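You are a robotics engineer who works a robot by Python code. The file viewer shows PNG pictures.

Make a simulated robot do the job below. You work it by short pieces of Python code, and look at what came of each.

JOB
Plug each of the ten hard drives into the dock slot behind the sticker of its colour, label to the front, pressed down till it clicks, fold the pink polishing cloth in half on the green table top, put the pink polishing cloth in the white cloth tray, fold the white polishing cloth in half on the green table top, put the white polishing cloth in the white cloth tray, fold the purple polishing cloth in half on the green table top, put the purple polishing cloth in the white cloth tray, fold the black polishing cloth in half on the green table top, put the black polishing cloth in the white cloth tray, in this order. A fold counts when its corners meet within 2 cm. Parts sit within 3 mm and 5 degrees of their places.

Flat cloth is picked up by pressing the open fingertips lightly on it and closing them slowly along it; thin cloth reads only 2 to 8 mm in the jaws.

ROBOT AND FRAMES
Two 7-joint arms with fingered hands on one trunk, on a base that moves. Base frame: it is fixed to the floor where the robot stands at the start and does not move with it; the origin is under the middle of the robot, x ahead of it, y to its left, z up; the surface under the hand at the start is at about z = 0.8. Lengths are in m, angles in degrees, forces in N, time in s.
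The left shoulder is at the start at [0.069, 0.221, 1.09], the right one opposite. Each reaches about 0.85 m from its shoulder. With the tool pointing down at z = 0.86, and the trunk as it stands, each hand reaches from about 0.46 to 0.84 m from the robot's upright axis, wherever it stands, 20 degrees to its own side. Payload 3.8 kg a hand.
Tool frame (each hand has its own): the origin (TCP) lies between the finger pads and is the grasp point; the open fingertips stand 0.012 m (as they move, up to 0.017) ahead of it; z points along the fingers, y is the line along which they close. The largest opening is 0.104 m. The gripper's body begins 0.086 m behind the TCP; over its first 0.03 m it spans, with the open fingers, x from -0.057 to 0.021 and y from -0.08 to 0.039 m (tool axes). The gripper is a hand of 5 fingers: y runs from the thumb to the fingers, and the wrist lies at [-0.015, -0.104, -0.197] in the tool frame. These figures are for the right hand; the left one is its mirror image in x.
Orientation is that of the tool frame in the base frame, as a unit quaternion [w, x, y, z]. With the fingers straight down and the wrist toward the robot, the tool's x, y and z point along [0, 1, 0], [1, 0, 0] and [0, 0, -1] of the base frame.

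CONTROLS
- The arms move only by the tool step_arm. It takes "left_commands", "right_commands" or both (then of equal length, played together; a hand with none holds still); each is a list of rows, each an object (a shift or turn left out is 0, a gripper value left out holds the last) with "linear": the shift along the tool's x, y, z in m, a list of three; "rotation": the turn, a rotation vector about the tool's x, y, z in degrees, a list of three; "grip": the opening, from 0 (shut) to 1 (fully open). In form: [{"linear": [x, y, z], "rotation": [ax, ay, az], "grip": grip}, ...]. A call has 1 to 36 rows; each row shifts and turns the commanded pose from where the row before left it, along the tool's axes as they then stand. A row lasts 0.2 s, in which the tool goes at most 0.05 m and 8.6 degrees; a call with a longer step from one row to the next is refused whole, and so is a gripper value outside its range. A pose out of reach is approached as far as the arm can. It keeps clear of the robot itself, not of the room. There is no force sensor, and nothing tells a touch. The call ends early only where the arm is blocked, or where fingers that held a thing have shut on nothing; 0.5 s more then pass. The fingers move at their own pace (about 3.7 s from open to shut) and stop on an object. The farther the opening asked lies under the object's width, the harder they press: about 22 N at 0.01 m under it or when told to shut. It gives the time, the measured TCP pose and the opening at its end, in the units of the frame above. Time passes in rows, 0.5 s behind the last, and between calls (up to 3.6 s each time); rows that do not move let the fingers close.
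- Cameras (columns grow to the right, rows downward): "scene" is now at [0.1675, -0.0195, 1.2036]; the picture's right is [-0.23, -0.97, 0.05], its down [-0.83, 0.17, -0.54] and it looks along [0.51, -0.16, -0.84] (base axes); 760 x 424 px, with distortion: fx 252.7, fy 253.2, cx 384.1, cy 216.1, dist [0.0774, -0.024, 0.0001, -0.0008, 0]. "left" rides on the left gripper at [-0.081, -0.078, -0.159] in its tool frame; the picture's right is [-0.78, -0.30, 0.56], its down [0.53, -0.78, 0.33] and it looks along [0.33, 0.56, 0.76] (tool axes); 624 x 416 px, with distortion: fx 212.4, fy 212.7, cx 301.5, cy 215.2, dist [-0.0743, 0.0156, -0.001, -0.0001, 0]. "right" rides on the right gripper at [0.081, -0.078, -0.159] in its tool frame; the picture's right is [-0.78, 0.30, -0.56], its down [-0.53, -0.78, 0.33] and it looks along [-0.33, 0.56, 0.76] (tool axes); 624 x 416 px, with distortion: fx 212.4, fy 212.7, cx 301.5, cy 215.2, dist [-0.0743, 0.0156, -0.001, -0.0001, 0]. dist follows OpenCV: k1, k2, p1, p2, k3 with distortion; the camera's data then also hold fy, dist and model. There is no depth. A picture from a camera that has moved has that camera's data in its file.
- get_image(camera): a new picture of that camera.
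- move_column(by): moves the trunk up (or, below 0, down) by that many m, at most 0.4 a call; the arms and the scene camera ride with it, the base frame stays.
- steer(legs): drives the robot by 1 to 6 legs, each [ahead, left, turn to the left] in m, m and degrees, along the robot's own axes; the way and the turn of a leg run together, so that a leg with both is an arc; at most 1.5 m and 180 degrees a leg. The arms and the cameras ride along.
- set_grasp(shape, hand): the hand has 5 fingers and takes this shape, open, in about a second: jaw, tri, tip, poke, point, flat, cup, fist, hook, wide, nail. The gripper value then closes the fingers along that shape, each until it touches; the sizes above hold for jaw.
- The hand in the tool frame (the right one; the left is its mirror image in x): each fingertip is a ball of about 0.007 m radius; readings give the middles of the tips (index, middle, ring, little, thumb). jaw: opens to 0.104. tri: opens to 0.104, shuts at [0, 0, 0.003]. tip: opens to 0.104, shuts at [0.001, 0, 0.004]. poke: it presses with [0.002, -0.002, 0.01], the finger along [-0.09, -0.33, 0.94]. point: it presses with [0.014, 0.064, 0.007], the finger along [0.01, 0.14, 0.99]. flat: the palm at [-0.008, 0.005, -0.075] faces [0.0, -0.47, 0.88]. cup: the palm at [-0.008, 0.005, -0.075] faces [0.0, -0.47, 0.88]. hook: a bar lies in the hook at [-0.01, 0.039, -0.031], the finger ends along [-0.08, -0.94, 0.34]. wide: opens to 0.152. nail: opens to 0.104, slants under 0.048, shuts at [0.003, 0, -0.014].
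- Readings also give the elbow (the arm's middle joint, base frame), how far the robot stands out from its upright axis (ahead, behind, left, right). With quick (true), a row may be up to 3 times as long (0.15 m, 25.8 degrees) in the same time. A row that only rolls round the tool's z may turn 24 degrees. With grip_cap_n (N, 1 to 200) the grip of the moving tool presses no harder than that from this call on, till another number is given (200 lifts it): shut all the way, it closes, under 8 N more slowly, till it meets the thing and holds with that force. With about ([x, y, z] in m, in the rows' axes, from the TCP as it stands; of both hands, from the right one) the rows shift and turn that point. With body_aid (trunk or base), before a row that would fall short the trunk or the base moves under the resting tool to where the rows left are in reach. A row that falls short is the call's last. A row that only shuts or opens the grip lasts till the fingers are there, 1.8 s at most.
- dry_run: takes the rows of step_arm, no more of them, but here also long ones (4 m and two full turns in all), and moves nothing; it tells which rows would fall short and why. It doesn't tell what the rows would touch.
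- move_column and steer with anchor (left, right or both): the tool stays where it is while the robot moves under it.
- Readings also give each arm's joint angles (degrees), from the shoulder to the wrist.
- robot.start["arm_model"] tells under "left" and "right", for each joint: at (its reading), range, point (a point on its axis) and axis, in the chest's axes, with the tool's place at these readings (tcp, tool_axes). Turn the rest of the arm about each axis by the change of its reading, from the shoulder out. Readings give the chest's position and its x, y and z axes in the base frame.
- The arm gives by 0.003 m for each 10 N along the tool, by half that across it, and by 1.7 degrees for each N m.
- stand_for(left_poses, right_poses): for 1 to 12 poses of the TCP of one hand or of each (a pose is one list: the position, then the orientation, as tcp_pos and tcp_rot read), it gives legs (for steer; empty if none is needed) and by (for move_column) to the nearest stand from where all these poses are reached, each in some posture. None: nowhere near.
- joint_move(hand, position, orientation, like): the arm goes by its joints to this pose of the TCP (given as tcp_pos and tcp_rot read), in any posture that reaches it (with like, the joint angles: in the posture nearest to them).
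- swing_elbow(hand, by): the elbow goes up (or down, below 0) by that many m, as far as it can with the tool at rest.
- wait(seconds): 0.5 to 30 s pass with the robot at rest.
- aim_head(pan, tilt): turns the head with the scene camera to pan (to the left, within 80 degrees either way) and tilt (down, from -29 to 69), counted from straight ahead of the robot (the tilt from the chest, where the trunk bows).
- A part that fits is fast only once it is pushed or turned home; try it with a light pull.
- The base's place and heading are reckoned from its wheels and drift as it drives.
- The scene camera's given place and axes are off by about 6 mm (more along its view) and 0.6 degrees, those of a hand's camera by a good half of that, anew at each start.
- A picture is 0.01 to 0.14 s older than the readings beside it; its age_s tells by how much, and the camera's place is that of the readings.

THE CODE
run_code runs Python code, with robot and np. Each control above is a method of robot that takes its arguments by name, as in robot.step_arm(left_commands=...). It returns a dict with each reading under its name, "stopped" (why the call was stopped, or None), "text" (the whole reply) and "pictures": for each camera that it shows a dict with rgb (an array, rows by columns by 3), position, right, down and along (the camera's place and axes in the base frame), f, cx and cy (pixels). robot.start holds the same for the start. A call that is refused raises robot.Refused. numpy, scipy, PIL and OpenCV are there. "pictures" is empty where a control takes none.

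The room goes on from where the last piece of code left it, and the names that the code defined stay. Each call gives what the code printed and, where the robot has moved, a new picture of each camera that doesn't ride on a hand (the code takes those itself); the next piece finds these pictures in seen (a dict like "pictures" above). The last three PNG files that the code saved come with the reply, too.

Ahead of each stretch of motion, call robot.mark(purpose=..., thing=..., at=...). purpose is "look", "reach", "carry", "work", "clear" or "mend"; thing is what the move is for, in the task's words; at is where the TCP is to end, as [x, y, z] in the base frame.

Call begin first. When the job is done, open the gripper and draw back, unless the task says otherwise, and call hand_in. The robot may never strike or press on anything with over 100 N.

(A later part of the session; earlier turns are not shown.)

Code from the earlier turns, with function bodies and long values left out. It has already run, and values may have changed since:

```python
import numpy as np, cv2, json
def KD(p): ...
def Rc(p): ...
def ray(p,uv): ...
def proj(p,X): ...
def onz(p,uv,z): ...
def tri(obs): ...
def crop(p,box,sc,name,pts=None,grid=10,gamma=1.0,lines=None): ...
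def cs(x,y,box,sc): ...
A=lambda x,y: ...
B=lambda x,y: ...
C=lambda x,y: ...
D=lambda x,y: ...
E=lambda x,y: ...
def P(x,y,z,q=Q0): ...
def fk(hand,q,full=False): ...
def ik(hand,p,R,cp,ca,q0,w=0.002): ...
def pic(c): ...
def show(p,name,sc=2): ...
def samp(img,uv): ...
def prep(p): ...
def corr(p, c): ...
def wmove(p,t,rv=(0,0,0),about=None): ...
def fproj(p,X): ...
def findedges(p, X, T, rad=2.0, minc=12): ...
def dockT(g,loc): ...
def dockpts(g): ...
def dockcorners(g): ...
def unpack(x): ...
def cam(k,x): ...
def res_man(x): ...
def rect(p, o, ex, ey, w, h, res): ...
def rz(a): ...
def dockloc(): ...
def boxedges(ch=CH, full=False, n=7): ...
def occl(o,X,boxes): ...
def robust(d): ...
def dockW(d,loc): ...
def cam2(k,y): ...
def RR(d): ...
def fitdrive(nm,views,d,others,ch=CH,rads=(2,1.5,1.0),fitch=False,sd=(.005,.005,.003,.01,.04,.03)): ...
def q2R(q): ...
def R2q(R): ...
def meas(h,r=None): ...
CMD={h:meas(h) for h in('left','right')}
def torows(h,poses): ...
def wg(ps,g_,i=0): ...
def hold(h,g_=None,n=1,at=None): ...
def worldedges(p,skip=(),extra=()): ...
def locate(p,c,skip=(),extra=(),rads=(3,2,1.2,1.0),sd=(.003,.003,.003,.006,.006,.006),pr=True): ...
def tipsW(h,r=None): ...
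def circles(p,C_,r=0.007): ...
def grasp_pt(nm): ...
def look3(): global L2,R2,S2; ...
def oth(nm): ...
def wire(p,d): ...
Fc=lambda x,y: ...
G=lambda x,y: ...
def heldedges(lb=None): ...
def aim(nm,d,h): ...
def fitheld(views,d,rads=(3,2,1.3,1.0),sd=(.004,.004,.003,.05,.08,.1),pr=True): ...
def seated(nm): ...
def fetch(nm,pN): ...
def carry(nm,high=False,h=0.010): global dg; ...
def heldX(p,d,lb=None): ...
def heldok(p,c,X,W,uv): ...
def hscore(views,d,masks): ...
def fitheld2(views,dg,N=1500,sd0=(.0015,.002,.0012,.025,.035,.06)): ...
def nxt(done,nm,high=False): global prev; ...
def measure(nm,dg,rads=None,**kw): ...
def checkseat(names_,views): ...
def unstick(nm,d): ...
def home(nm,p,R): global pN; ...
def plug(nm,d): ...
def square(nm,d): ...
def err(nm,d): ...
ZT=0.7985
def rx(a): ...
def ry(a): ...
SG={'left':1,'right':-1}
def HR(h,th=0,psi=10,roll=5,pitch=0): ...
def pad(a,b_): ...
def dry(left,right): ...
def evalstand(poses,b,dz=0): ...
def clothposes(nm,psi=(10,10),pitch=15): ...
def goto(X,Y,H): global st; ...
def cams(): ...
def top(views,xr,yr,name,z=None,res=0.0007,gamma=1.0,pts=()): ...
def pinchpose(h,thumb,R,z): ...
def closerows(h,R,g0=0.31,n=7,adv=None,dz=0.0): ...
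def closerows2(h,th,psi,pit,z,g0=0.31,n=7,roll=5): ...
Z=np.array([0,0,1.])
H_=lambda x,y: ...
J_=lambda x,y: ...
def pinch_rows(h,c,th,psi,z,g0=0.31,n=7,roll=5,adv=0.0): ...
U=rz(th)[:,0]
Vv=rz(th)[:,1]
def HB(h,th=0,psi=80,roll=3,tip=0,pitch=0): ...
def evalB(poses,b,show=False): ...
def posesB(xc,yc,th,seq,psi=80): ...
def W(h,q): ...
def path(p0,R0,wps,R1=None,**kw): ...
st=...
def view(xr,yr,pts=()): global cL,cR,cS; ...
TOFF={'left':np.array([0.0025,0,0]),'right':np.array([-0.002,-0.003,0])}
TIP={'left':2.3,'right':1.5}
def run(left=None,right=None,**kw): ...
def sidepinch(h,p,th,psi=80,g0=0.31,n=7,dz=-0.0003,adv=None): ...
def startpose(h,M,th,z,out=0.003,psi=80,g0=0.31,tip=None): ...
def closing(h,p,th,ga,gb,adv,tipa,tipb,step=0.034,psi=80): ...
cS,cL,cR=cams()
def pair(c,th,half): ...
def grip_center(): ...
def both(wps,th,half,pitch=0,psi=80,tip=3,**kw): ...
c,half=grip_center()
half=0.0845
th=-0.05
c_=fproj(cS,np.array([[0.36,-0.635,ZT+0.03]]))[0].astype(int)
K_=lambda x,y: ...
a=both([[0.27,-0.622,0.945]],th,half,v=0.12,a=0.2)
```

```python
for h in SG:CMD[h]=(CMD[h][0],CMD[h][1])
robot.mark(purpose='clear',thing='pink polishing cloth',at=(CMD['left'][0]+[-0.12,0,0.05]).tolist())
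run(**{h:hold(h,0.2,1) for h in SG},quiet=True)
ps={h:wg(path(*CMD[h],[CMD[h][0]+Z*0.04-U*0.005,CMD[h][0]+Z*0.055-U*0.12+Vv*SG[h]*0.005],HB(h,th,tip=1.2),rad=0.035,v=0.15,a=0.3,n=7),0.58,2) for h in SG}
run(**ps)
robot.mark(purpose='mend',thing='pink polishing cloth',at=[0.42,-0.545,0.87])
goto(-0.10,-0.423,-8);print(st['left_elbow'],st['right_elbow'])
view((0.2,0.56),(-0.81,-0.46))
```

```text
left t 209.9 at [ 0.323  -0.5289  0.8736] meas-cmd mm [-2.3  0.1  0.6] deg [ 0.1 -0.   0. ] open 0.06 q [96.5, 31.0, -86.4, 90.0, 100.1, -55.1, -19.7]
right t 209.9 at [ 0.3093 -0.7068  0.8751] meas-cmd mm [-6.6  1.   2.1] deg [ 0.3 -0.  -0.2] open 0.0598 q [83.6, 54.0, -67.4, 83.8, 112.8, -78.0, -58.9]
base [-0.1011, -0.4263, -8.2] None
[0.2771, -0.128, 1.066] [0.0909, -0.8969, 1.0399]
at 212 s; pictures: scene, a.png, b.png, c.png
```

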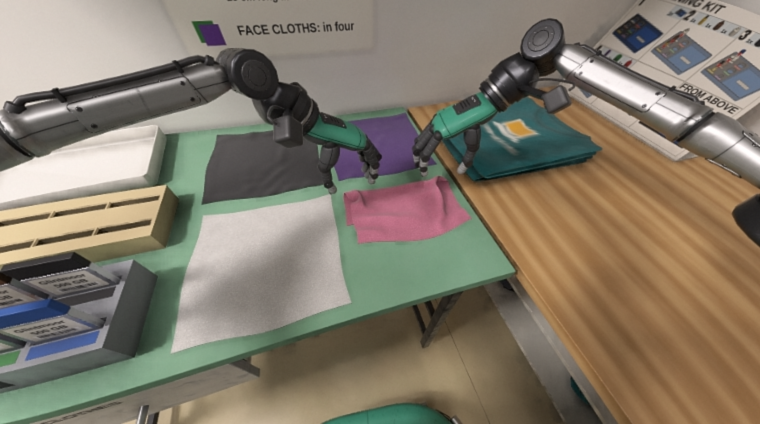

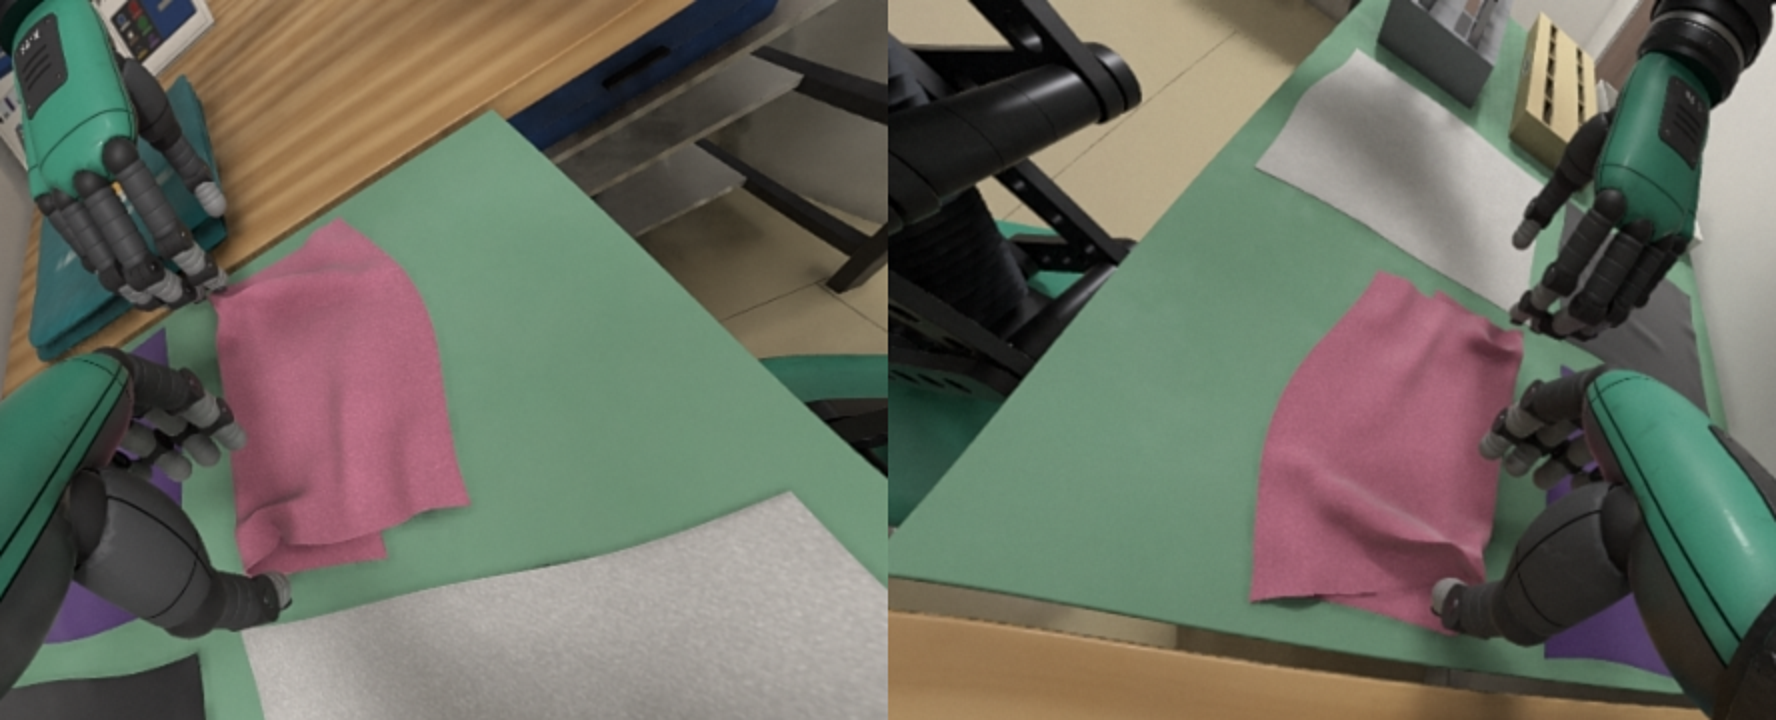

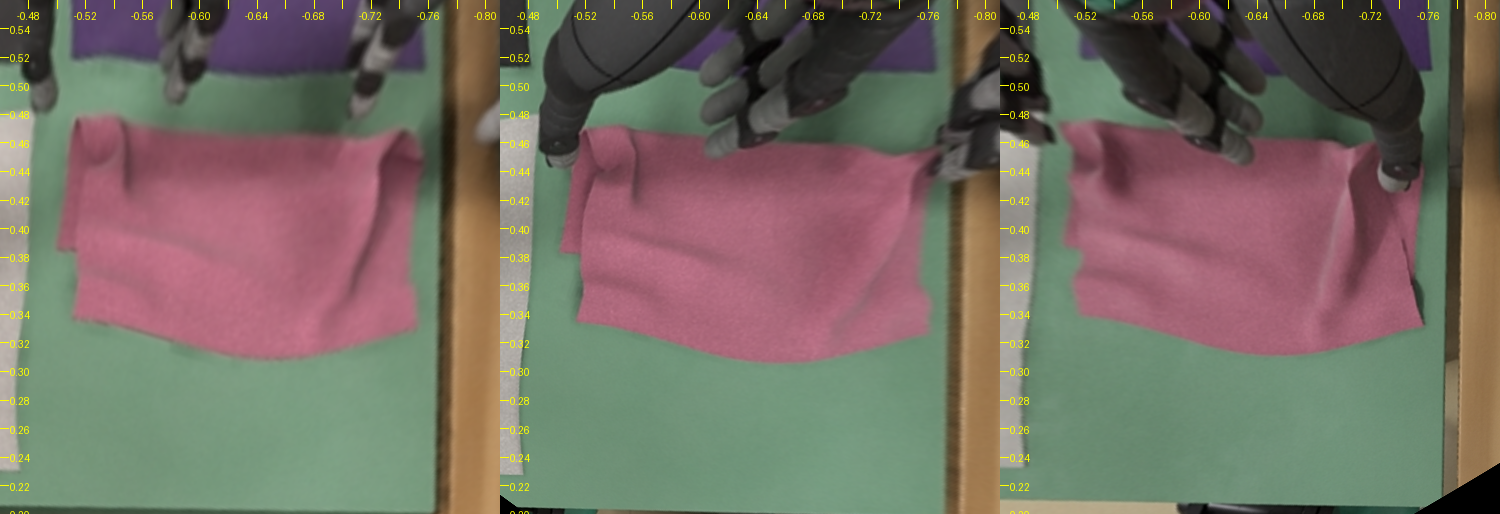

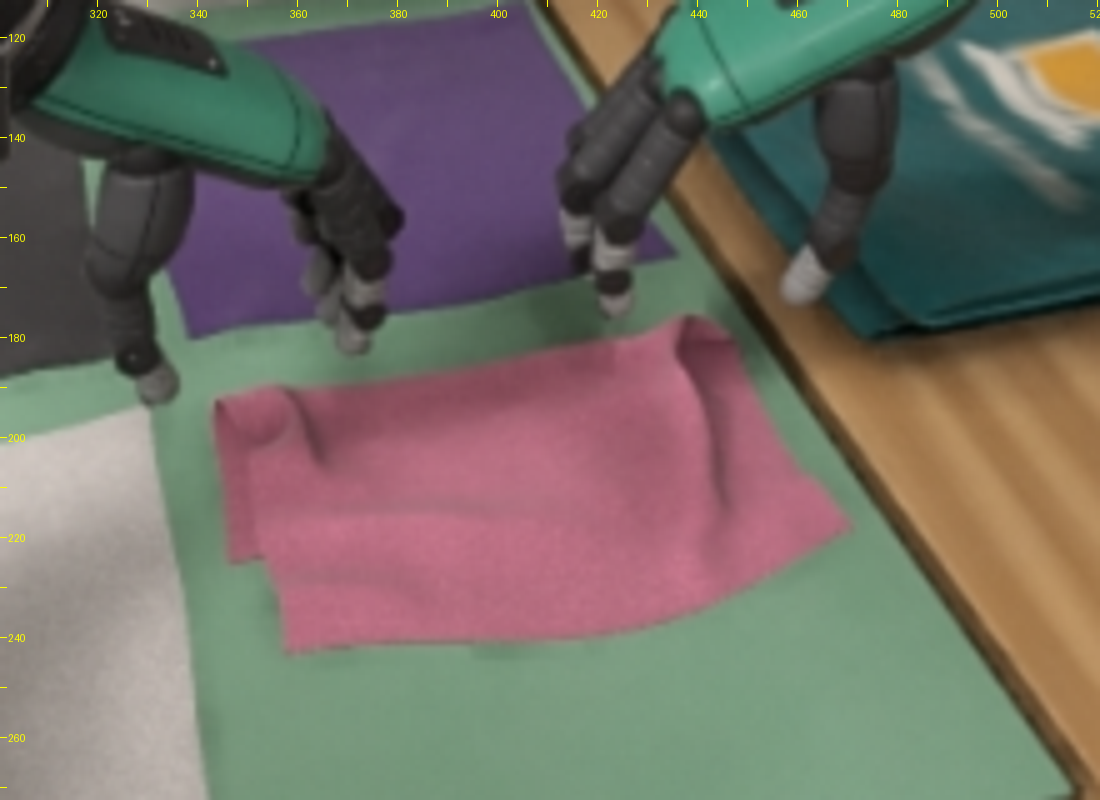

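```python
print(meas('left'),meas('right'))
```

```text
(array([ 0.422 , -0.5278,  0.8752]), array([[ 0.9908186 ,  0.12620726, -0.04847914],
       [ 0.12510805, -0.99182588, -0.02508796],
       [-0.05124915,  0.01879249, -0.99850907]])) (array([ 0.4088, -0.7057,  0.8767]), array([[-0.97383951,  0.22338375, -0.04166908],
       [ 0.22172684,  0.97424973,  0.04092267],
       [ 0.04973755,  0.03061296, -0.99829305]]))
at 212 s; pictures: none, as the robot has not moved
```

```python
view((0.22,0.58),(-0.82,-0.44))
print(TOFF,TIP)
```

```text
{'left': array([0.0025, 0.    , 0.    ]), 'right': array([-0.002, -0.003,  0.   ])} {'left': 2.3, 'right': 2.9}
at 212 s; pictures: a.png, b.png, c.png
```

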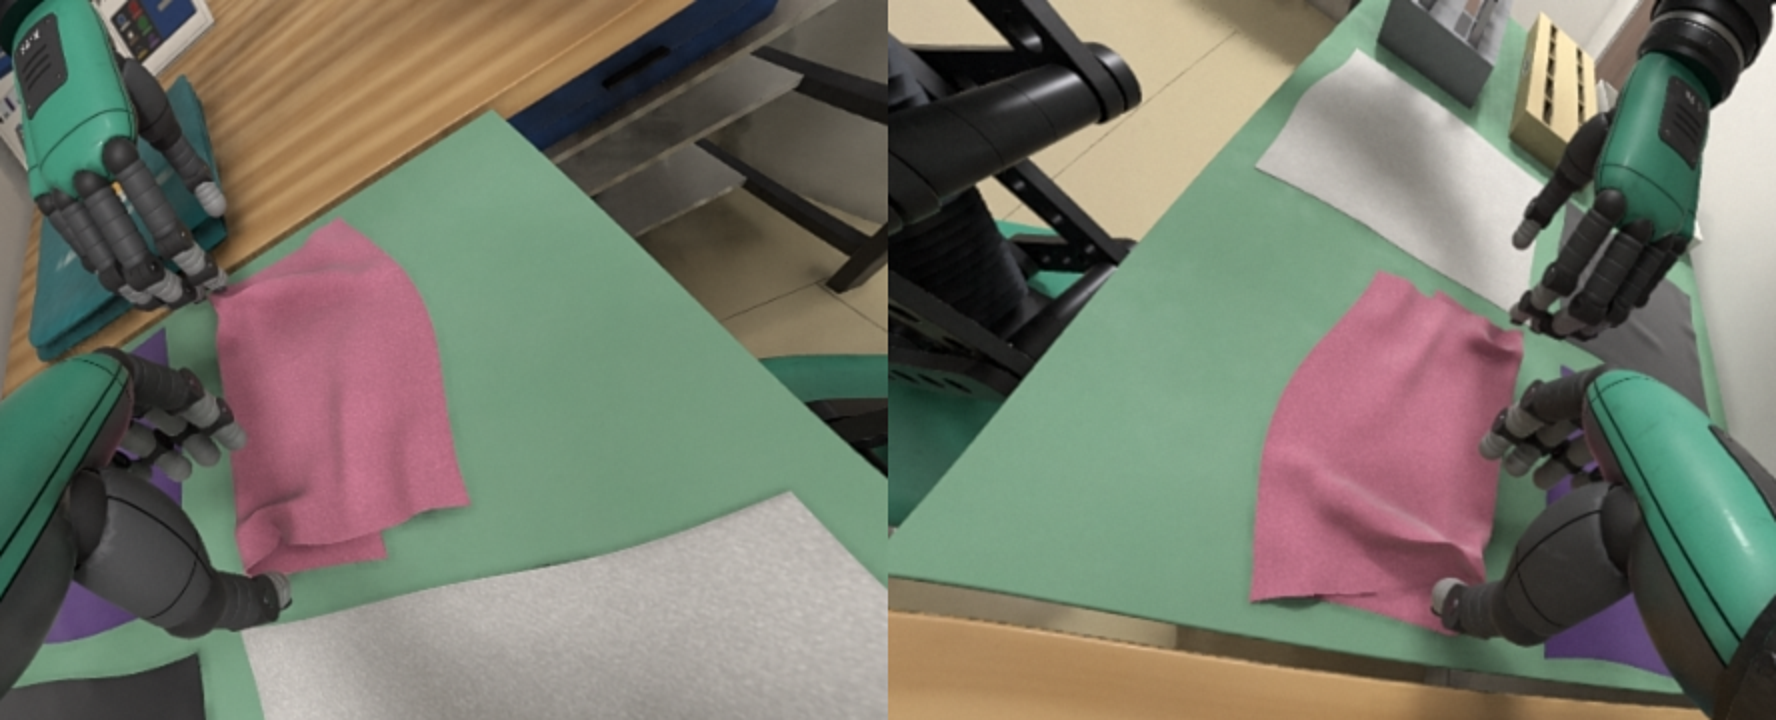

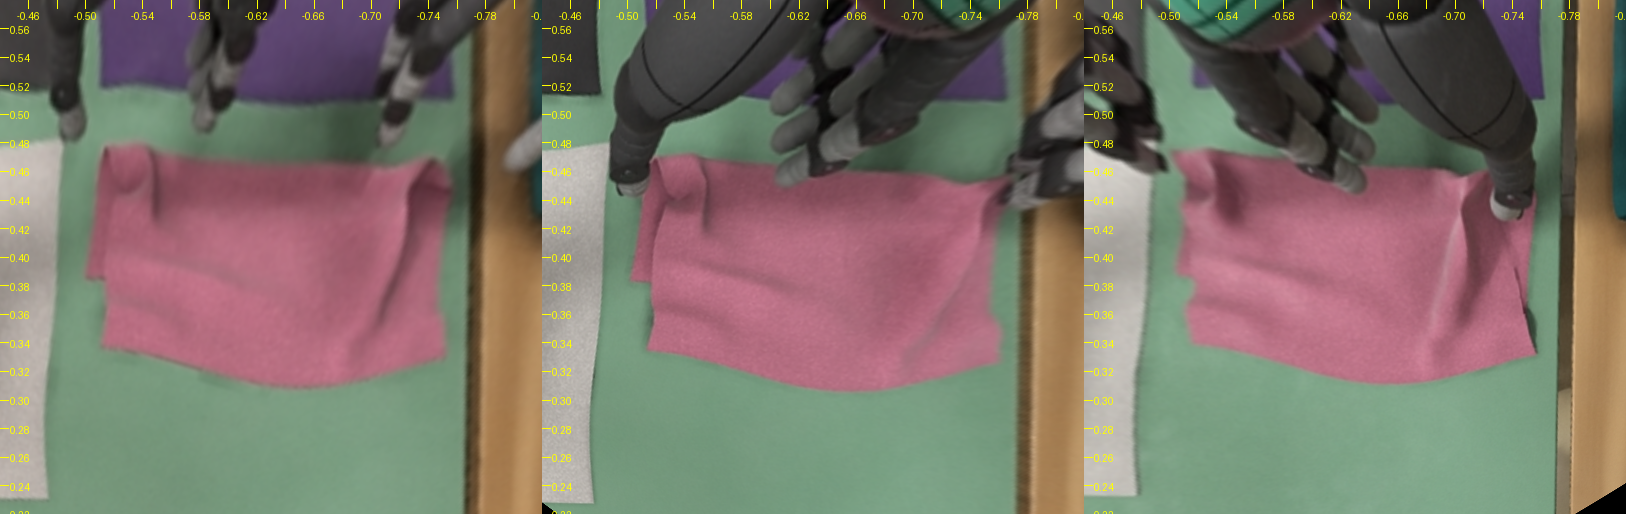

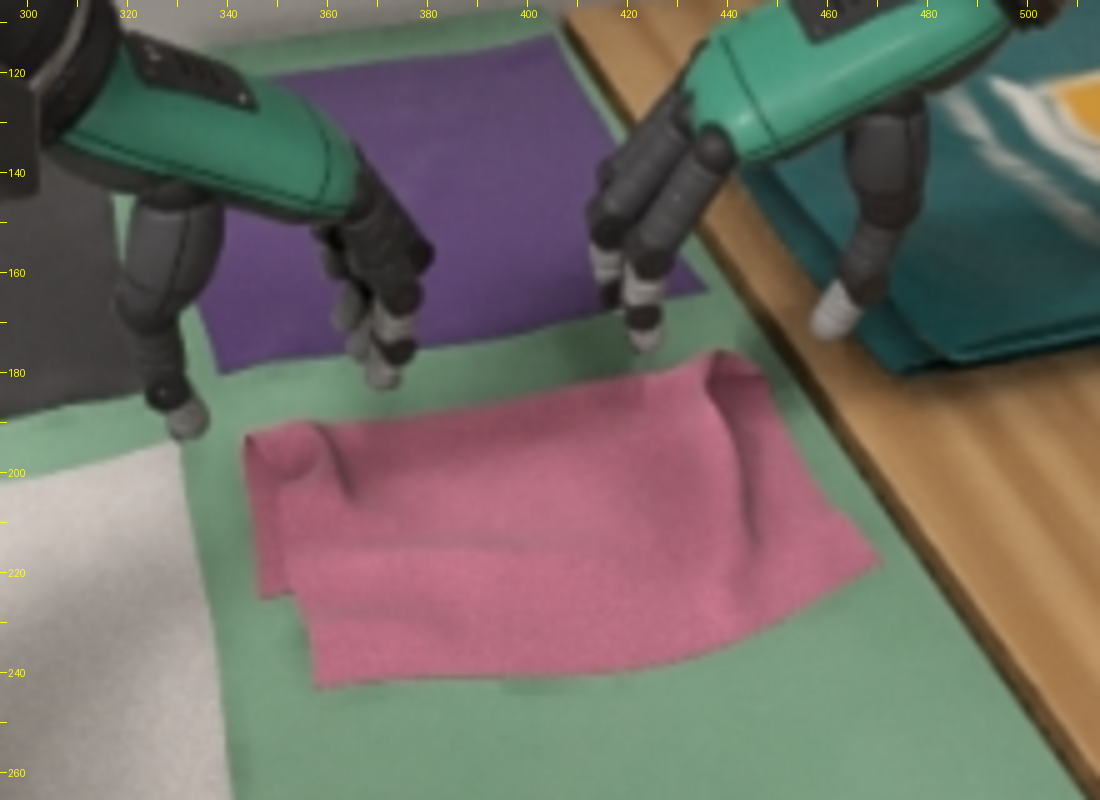

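```python
top([cL],(0.29,0.50),(-0.64,-0.48),'a.png',res=0.00025,gamma=1.6)
top([cR],(0.29,0.50),(-0.78,-0.62),'b.png',res=0.00025,gamma=1.6)
top([cS],(0.29,0.50),(-0.78,-0.48),'c.png',res=0.00025,gamma=1.6)
print(tipsW('left').round(4),tipsW('right').round(4))
```

```text
[[ 0.4211 -0.5663  0.8728]
 [ 0.437  -0.5633  0.8713]
 [ 0.4543 -0.5611  0.8734]
 [ 0.4691 -0.5619  0.8864]
 [ 0.417  -0.4905  0.8716]] [[ 0.4111 -0.6676  0.8744]
 [ 0.4275 -0.6718  0.8738]
 [ 0.4447 -0.6752  0.8769]
 [ 0.4599 -0.6773  0.8878]
 [ 0.4003 -0.7422  0.8721]]
at 212 s; pictures: a.png, b.png, c.png
```

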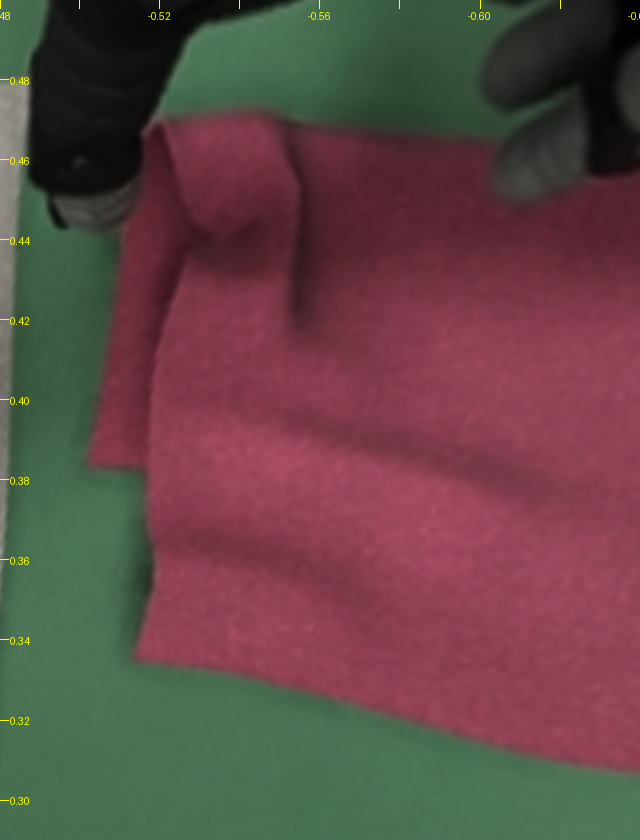

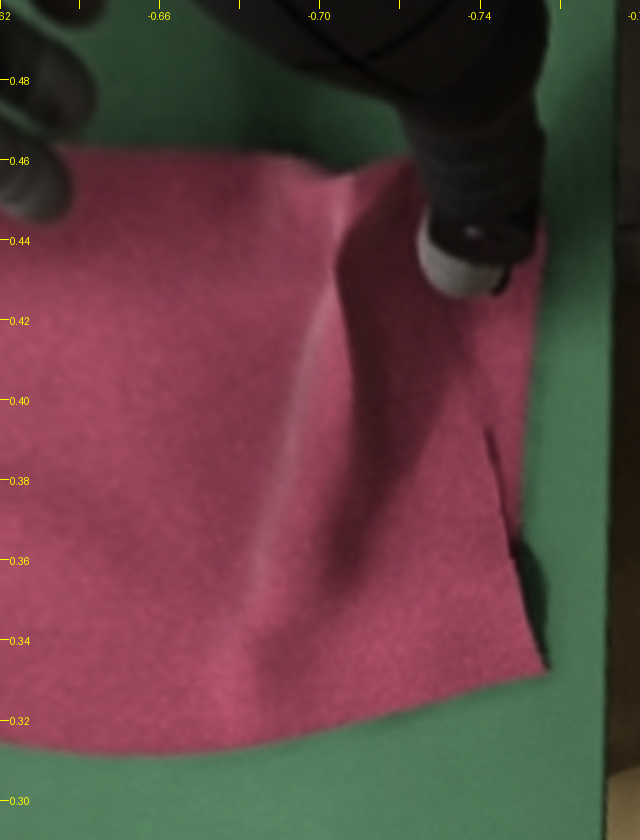

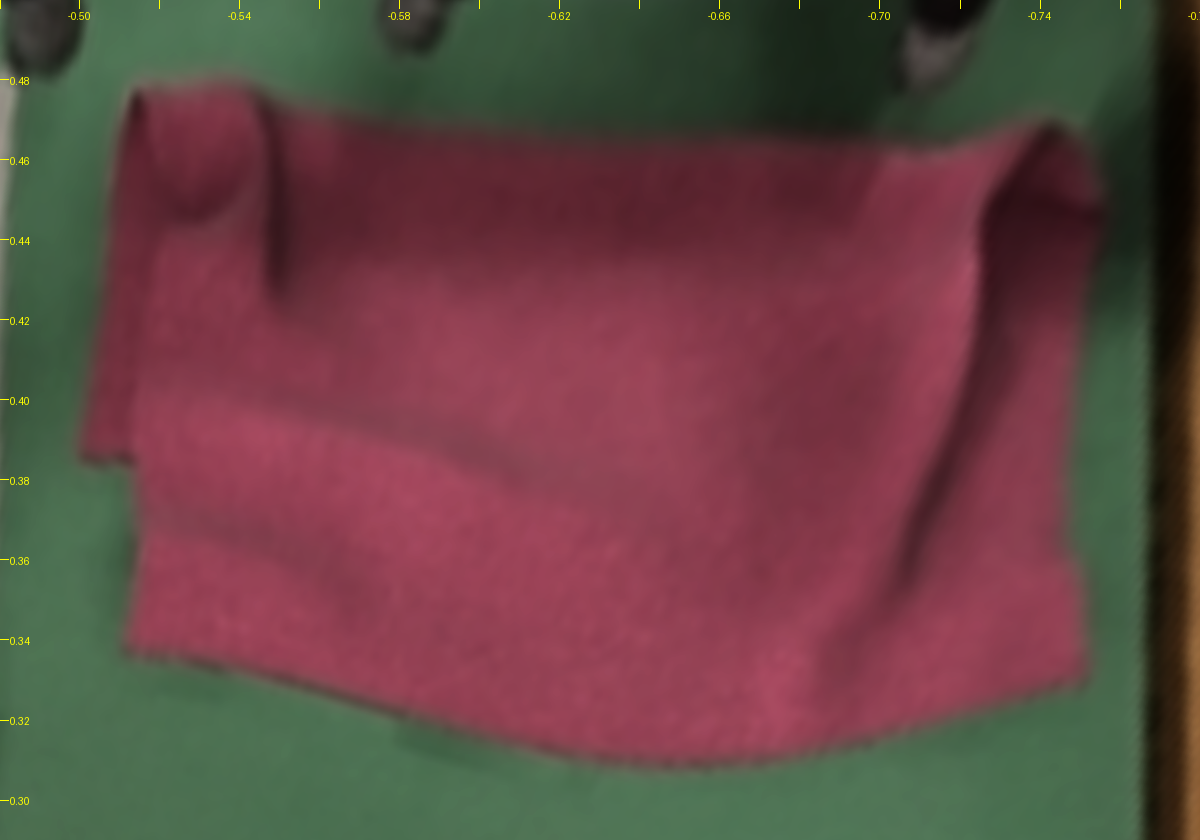

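```python
th=-0.05
ML=np.array([0.346,-0.5150]);MR=np.array([0.341,-0.7525])
for psL,psR in ((85,98),(85,92),(80,88)):
    pl,Rl=startpose('left',ML,th,0.8093,out=-0.005,psi=psL,g0=0.58,tip=1.2)
    pr,Rr=startpose('right',MR,th,0.8093,out=-0.005,psi=psR,g0=0.58,tip=1.2)
    print(psL,psR,pl,pr)
    for h,p,R in(('left',pl,Rl),('right',pr,Rr)):
        print((np.array(st[h+'_fingertips'])@R.T+p).round(4))
    l=[(pl+Z*0.03,Rl),(pl,Rl)];r=[(pr+Z*0.03,Rr),(pr,Rr)]
    for c,pt in(([0.47,-0.632,0.922],0),([0.525,-0.632,0.905],5),([0.39,-0.627,0.82],0)):
        w=pair(c,th,0.085);l.append((w['left'],HB('left',th,80,pitch=pt)));r.append((w['right'],HB('right',th,80,pitch=pt)))
    dry(l,r)
    print(evalB({'left':l,'right':r},st['robot x, y, heading'],show=True))
```

```text
85 98 [ 0.34134796 -0.55819634  0.8093    ] [ 0.34089959 -0.70658759  0.8093    ]
[[ 0.337  -0.5964  0.807 ]
 [ 0.3531 -0.5949  0.8054]
 [ 0.3705 -0.5943  0.8075]
 [ 0.3852 -0.5964  0.8205]
 [ 0.3397 -0.5206  0.8056]]
[[ 0.3313 -0.6696  0.8066]
 [ 0.3481 -0.6686  0.806 ]
 [ 0.3656 -0.6665  0.809 ]
 [ 0.3807 -0.6637  0.8199]
 [ 0.3441 -0.744   0.805 ]]
every row is in reach
left [ 80.  29. -74. 102.  82. -61. -11.]
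left [ 75.  29. -74. 101.  79. -60. -13.]
left [ 94.  20. -72.  72.  96. -69. -26.]
left [ 93.  14. -70.  58.  93. -67. -37.]
left [ 78.  28. -73.  94.  82. -61. -15.]
right [ 81.  60. -71.  93. 117. -82. -74.]
right [ 76.  59. -70.  91. 114. -80. -76.]
right [ 96.  42. -74.  63. 115. -85. -63.]
right [ 95.  31. -71.  46. 110. -84. -73.]
right [ 73.  56. -63.  88. 107. -75. -60.]
[([42, 43, 43, 37, 50], 0.98), ([33, 35, 30, 31, 40], 1.01)]
85 92 [ 0.34134796 -0.55819634  0.8093    ] [ 0.3412053  -0.70636699  0.8093    ]
[[ 0.337  -0.5964  0.807 ]
 [ 0.3531 -0.5949  0.8054]
 [ 0.3705 -0.5943  0.8075]
 [ 0.3852 -0.5964  0.8205]
 [ 0.3397 -0.5206  0.8056]]
[[ 0.3355 -0.6686  0.8066]
 [ 0.3524 -0.6694  0.806 ]
 [ 0.37   -0.6691  0.809 ]
 [ 0.3853 -0.6678  0.8199]
 [ 0.3405 -0.7439  0.805 ]]
every row is in reach
left [ 80.  29. -74. 102.  82. -61. -11.]
left [ 75.  29. -74. 101.  79. -60. -13.]
left [ 94.  20. -72.  72.  96. -69. -26.]
left [ 93.  14. -70.  58.  93. -67. -37.]
left [ 78.  28. -73.  94.  82. -61. -15.]
right [ 76.  61. -66.  95. 114. -79. -68.]
right [ 71.  60. -65.  94. 112. -78. -70.]
right [ 96.  42. -74.  63. 115. -85. -63.]
right [ 95.  31. -71.  46. 110. -84. -73.]
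right [ 73.  56. -63.  88. 107. -75. -60.]
[([42, 43, 43, 37, 50], 0.98), ([36, 37, 30, 31, 40], 1.01)]
80 88 [ 0.34136532 -0.55841345  0.8093    ] [ 0.34142121 -0.70623821  0.8093    ]
[[ 0.3404 -0.5969  0.807 ]
 [ 0.3563 -0.5939  0.8054]
 [ 0.3736 -0.5918  0.8075]
 [ 0.3884 -0.5926  0.8205]
 [ 0.3364 -0.5211  0.8056]]
[[ 0.3383 -0.6682  0.8066]
 [ 0.3551 -0.6701  0.806 ]
 [ 0.3727 -0.671   0.809 ]
 [ 0.3881 -0.6709  0.8199]
 [ 0.3381 -0.7436  0.805 ]]
every row is in reach
left [ 79.  30. -75. 105.  78. -60.  -4.]
left [ 75.  29. -74. 103.  74. -59.  -6.]
left [ 94.  20. -72.  72.  96. -69. -26.]
left [ 93.  14. -70.  58.  93. -67. -37.]
left [ 78.  28. -73.  94.  82. -61. -15.]
right [ 73.  62. -63.  97. 112. -77. -64.]
right [ 68.  61. -61.  96. 110. -76. -66.]
right [ 96.  42. -74.  63. 115. -85. -63.]
right [ 95.  31. -71.  46. 110. -84. -73.]
right [ 73.  56. -63.  88. 107. -75. -60.]
[([39, 41, 43, 37, 50], 0.97), ([38, 39, 30, 31, 40], 1.01)]
at 212 s; pictures: scene
```

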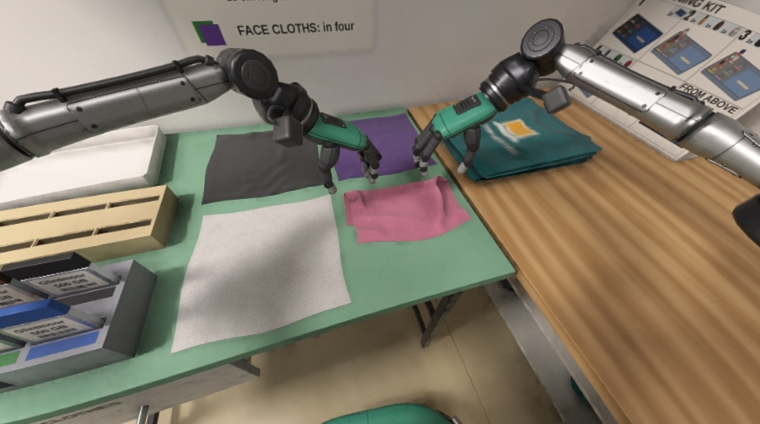

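```python
PS={'left':85,'right':97}
pl,Rl=startpose('left',ML,th,0.8093,out=-0.005,psi=PS['left'],g0=0.58,tip=1.2)
pr,Rr=startpose('right',MR,th,0.8093,out=-0.005,psi=PS['right'],g0=0.58,tip=1.2)
robot.mark(purpose='mend',thing='pink polishing cloth',at=pl.tolist())
l=path(*CMD['left'],[pl+Z*0.04,pl+Z*0.006],Rl,n=5);r=path(*CMD['right'],[pr+Z*0.04,pr+Z*0.006],Rr,n=5)
run(l,r)
print([(k,v) for k,v in st.items() if 'elbow' in k])
print(tipsW('left').round(4),tipsW('right').round(4))
view((0.26,0.52),(-0.80,-0.46))
```

```text
left t 213.0 at [ 0.3422 -0.5589  0.8142] meas-cmd mm [ 0.9 -0.7 -1.1] deg [-0.  0. -0.] open 0.06 q [92.4, 29.7, -92.4, 100.9, 90.6, -47.4, -11.6]
right t 213.0 at [ 0.3424 -0.7063  0.815 ] meas-cmd mm [ 1.5  0.2 -0.3] deg [-0.1  0.2 -0. ] open 0.0598 q [75.1, 59.3, -67.9, 92.1, 114.0, -80.6, -74.2]
[('left_elbow', [0.2759, -0.134, 1.044]), ('right_elbow', [0.0612, -0.91, 1.022])]
[[ 0.3378 -0.5971  0.8119]
 [ 0.3539 -0.5956  0.8103]
 [ 0.3713 -0.595   0.8124]
 [ 0.386  -0.5971  0.8254]
 [ 0.3406 -0.5213  0.8105]] [[ 0.3334 -0.6692  0.8123]
 [ 0.3503 -0.6685  0.8117]
 [ 0.3678 -0.6667  0.8146]
 [ 0.383  -0.6641  0.8254]
 [ 0.3449 -0.7437  0.8108]]
at 213 s; pictures: scene, a.png, b.png, c.png
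```

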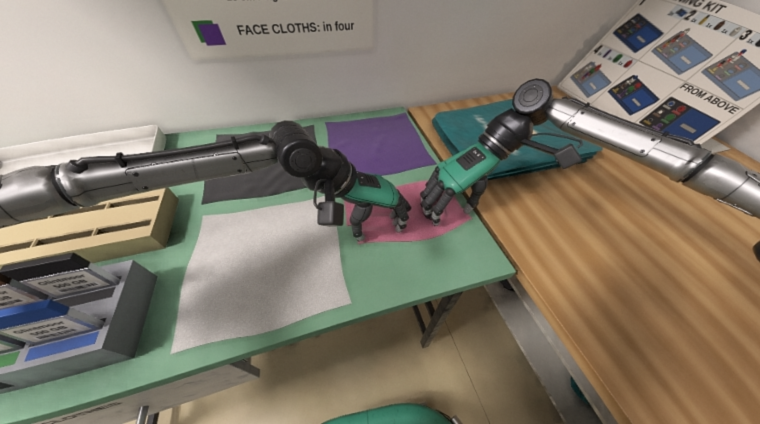

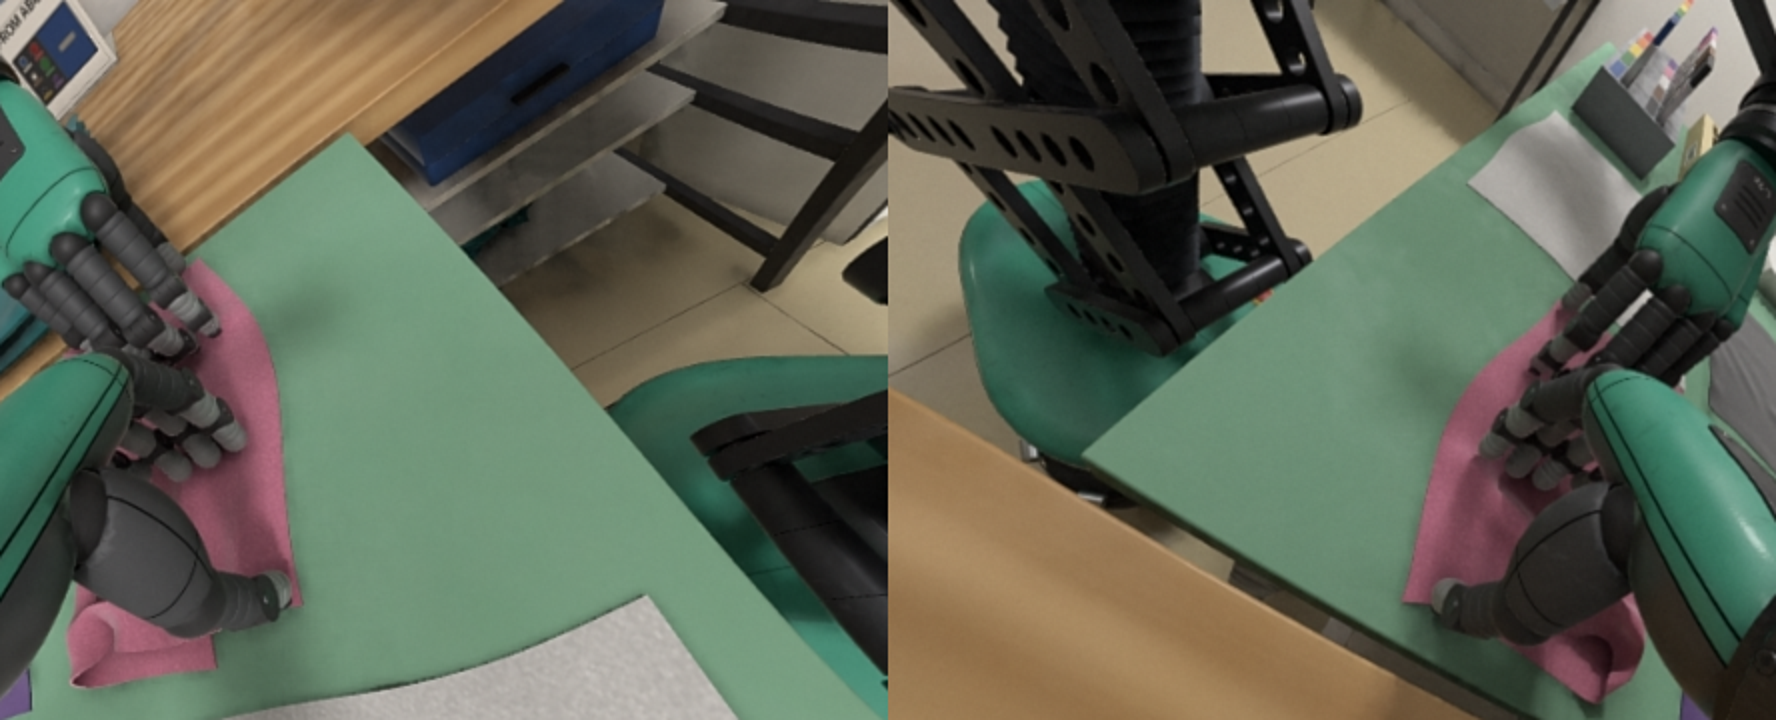

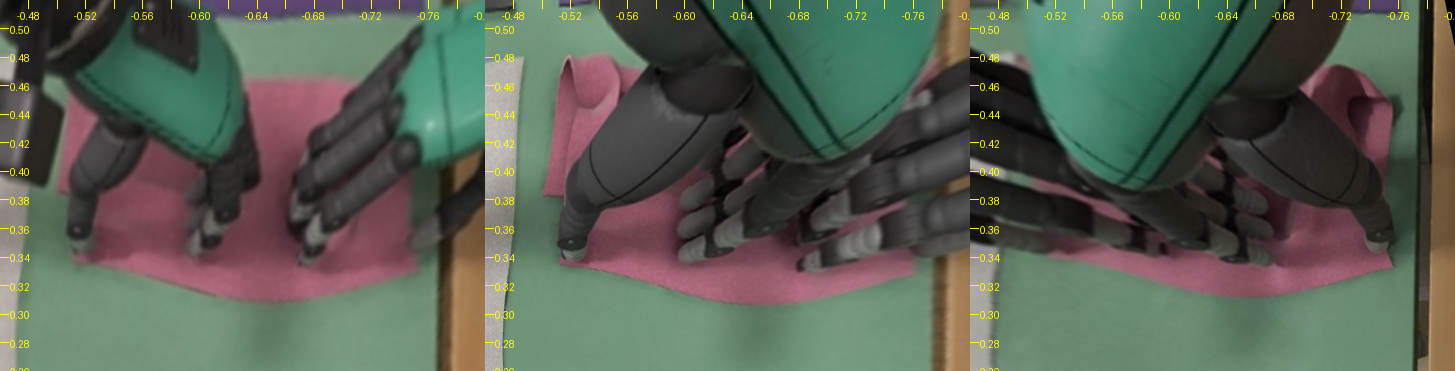

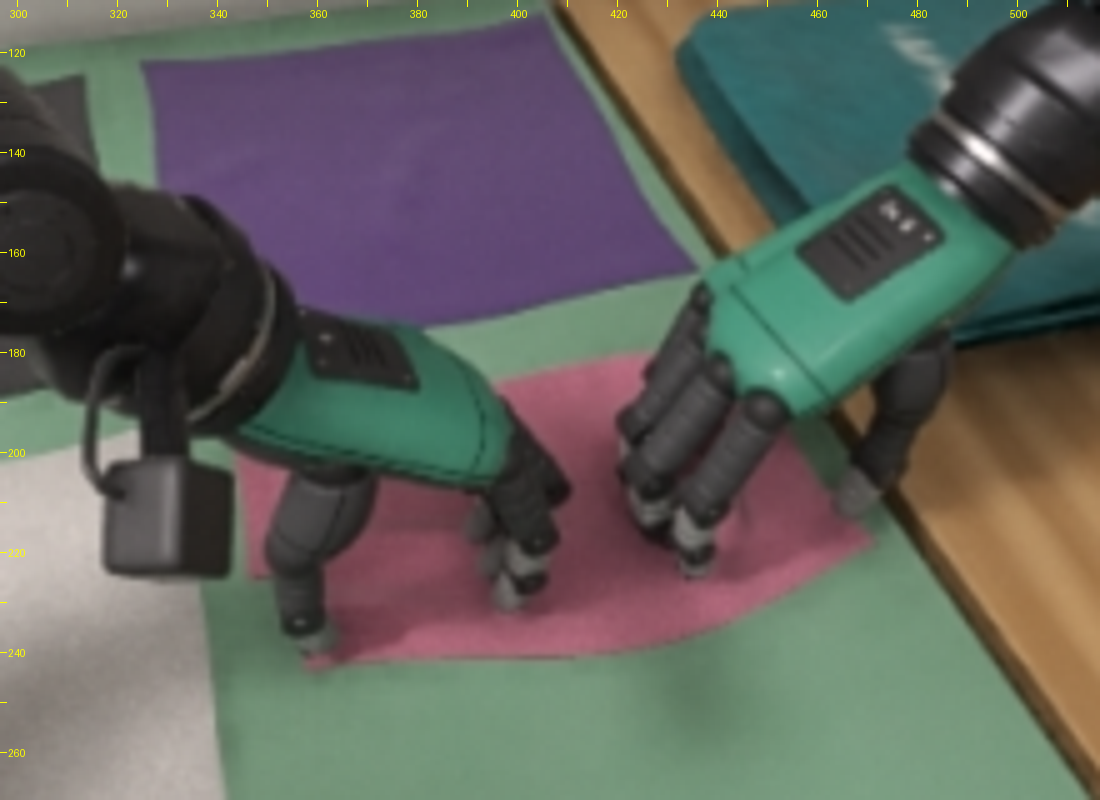

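```python
pl2=pl+[0.003,0,0.0003];pr2=pr+[-0.001,0.002,0.0003]
def pinchrows(h,p,th,psi,g0=0.58):
    R=HB(h,th,psi,tip=1.2)
    a=[(p,R,g0)]+closing(h,p,th,g0,g0/2,0.007,1.2,2.0,psi=psi)
    a+=closing(h,a[-1][0],th,g0/2,0,0,2,4,step=0.042,psi=psi)
    return a+hold(h,0.0,2,at=a[-1][:2])
robot.mark(purpose='mend',thing='pink polishing cloth',at=pl2.tolist())
run(pinchrows('left',pl2,th,PS['left']),pinchrows('right',pr2,th,PS['right']))
print(tipsW('left').round(4),tipsW('right').round(4))
view((0.26,0.52),(-0.80,-0.46))
```

```text
left t 217.4 at [ 0.3462 -0.5655  0.8111] meas-cmd mm [ 1.6 -0.3  1.5] deg [-0.2 -0.1  0. ] open 0.0068 q [90.3, 30.0, -91.4, 100.0, 90.7, -44.8, -13.7]
right t 217.4 at [ 0.3406 -0.6968  0.81  ] meas-cmd mm [1.2 0.8 0.4] deg [-0.3 -0.2 -0.2] open 0.0059 q [73.1, 59.2, -67.1, 92.1, 115.7, -79.0, -75.5]
[[ 0.3396 -0.579   0.8082]
 [ 0.3572 -0.5741  0.8089]
 [ 0.3729 -0.5716  0.8103]
 [ 0.3892 -0.572   0.8221]
 [ 0.3445 -0.5656  0.8128]] [[ 0.3341 -0.6869  0.8071]
 [ 0.3508 -0.6841  0.8057]
 [ 0.3694 -0.6894  0.8076]
 [ 0.3828 -0.6864  0.8211]
 [ 0.3395 -0.7017  0.8088]]
at 218 s; pictures: scene, a.png, b.png, c.png
```

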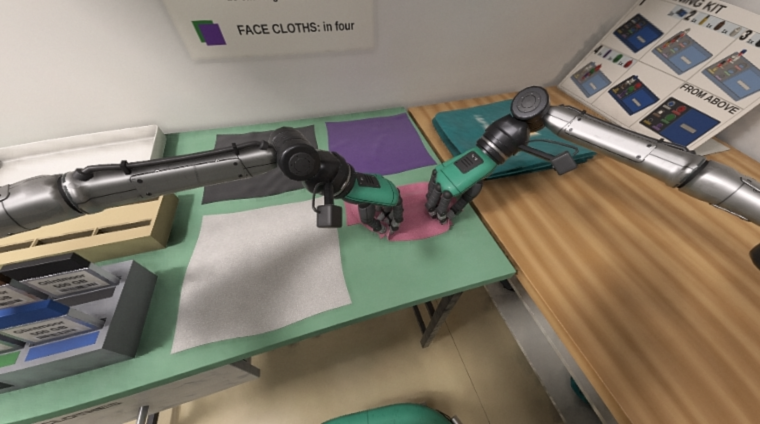

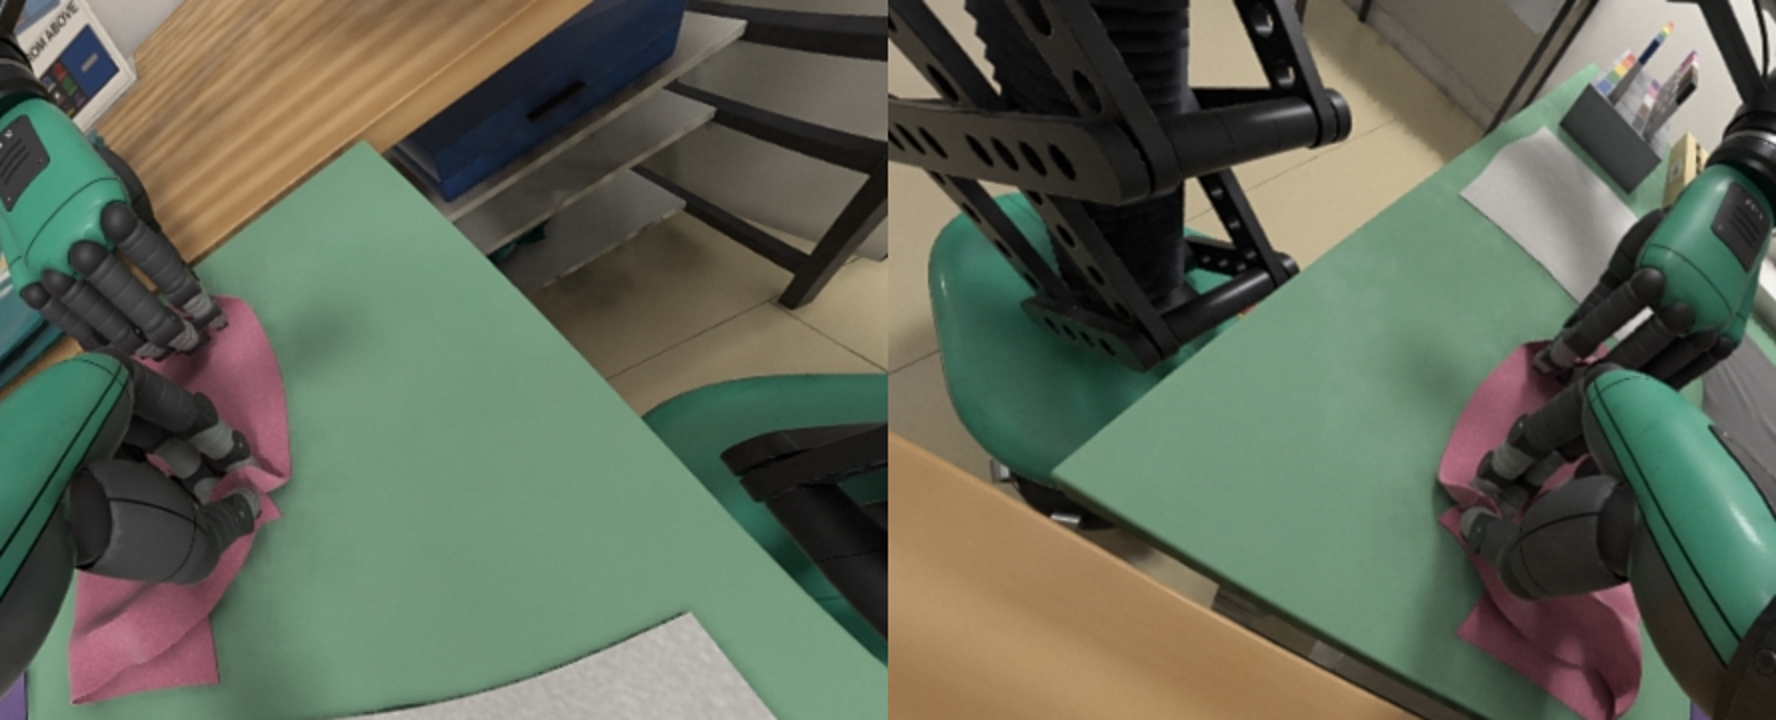

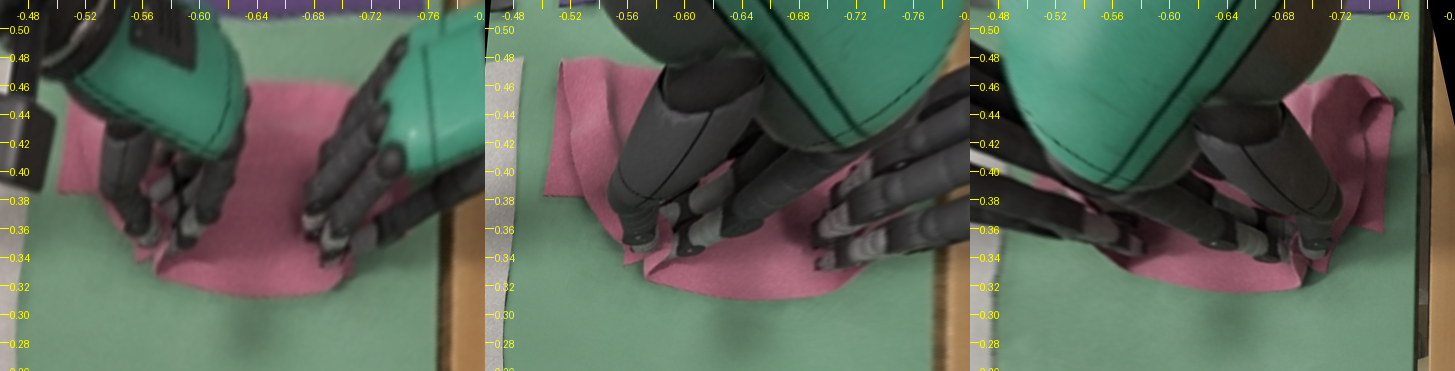

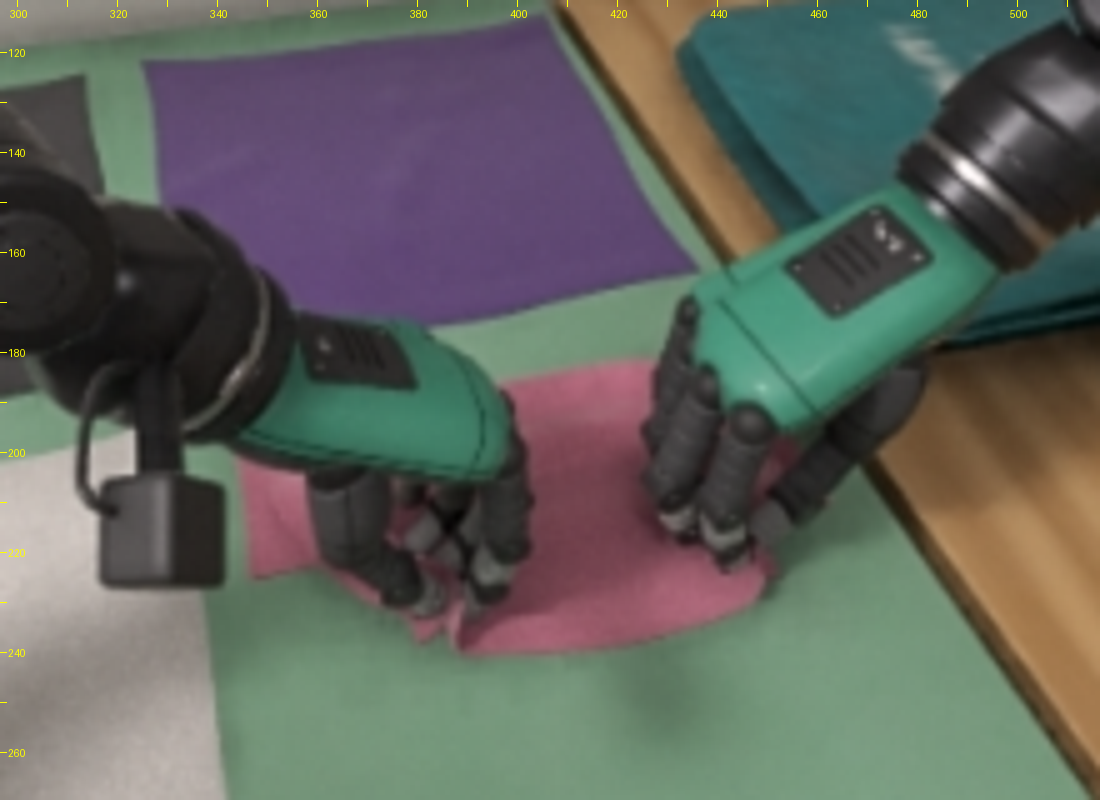

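```python
c0,half=grip_center();print(c0,half)
th=-0.096;half=0.066
def along(s,z,c=np.array([0.372,-0.626])):
    q=c+rz(th)[:2,0]*s;return [q[0],q[1],z]
W=both([along(-0.012,0.842),along(0.085,0.924),along(0.142,0.908)],th,half,pitch=4,psi=80,tip=4,v=0.13,a=0.4,rad=0.03)
robot.mark(purpose='mend',thing='pink polishing cloth',at=W['left'][-1][0].tolist())
print(len(W['left']))
if dry(W['left'],W['right']):
    run(**W)
    print([(k,v) for k,v in st.items() if 'elbow' in k])
    view((0.30,0.58),(-0.80,-0.46))
```

```text
[ 0.34202645 -0.63137916  0.8096    ] 0.06623803428285607
10
every row is in reach
left t 220.5 at [ 0.5208 -0.5738  0.9076] meas-cmd mm [ 1.1  0.1 -0.4] deg [-0.2  0.3 -0. ] open 0.0035 q [96.8, 12.3, -78.8, 54.9, 106.0, -61.9, -41.8]
right t 220.5 at [ 0.5087 -0.7054  0.9071] meas-cmd mm [ 1.7 -0.1 -0.9] deg [0.2 0.  0.2] open 0.005 q [90.2, 36.1, -64.4, 54.7, 109.6, -82.1, -67.8]
[('left_elbow', [0.29, -0.2221, 1.071]), ('right_elbow', [0.162, -0.8371, 1.052])]
at 221 s; pictures: scene, a.png, b.png, c.png
```

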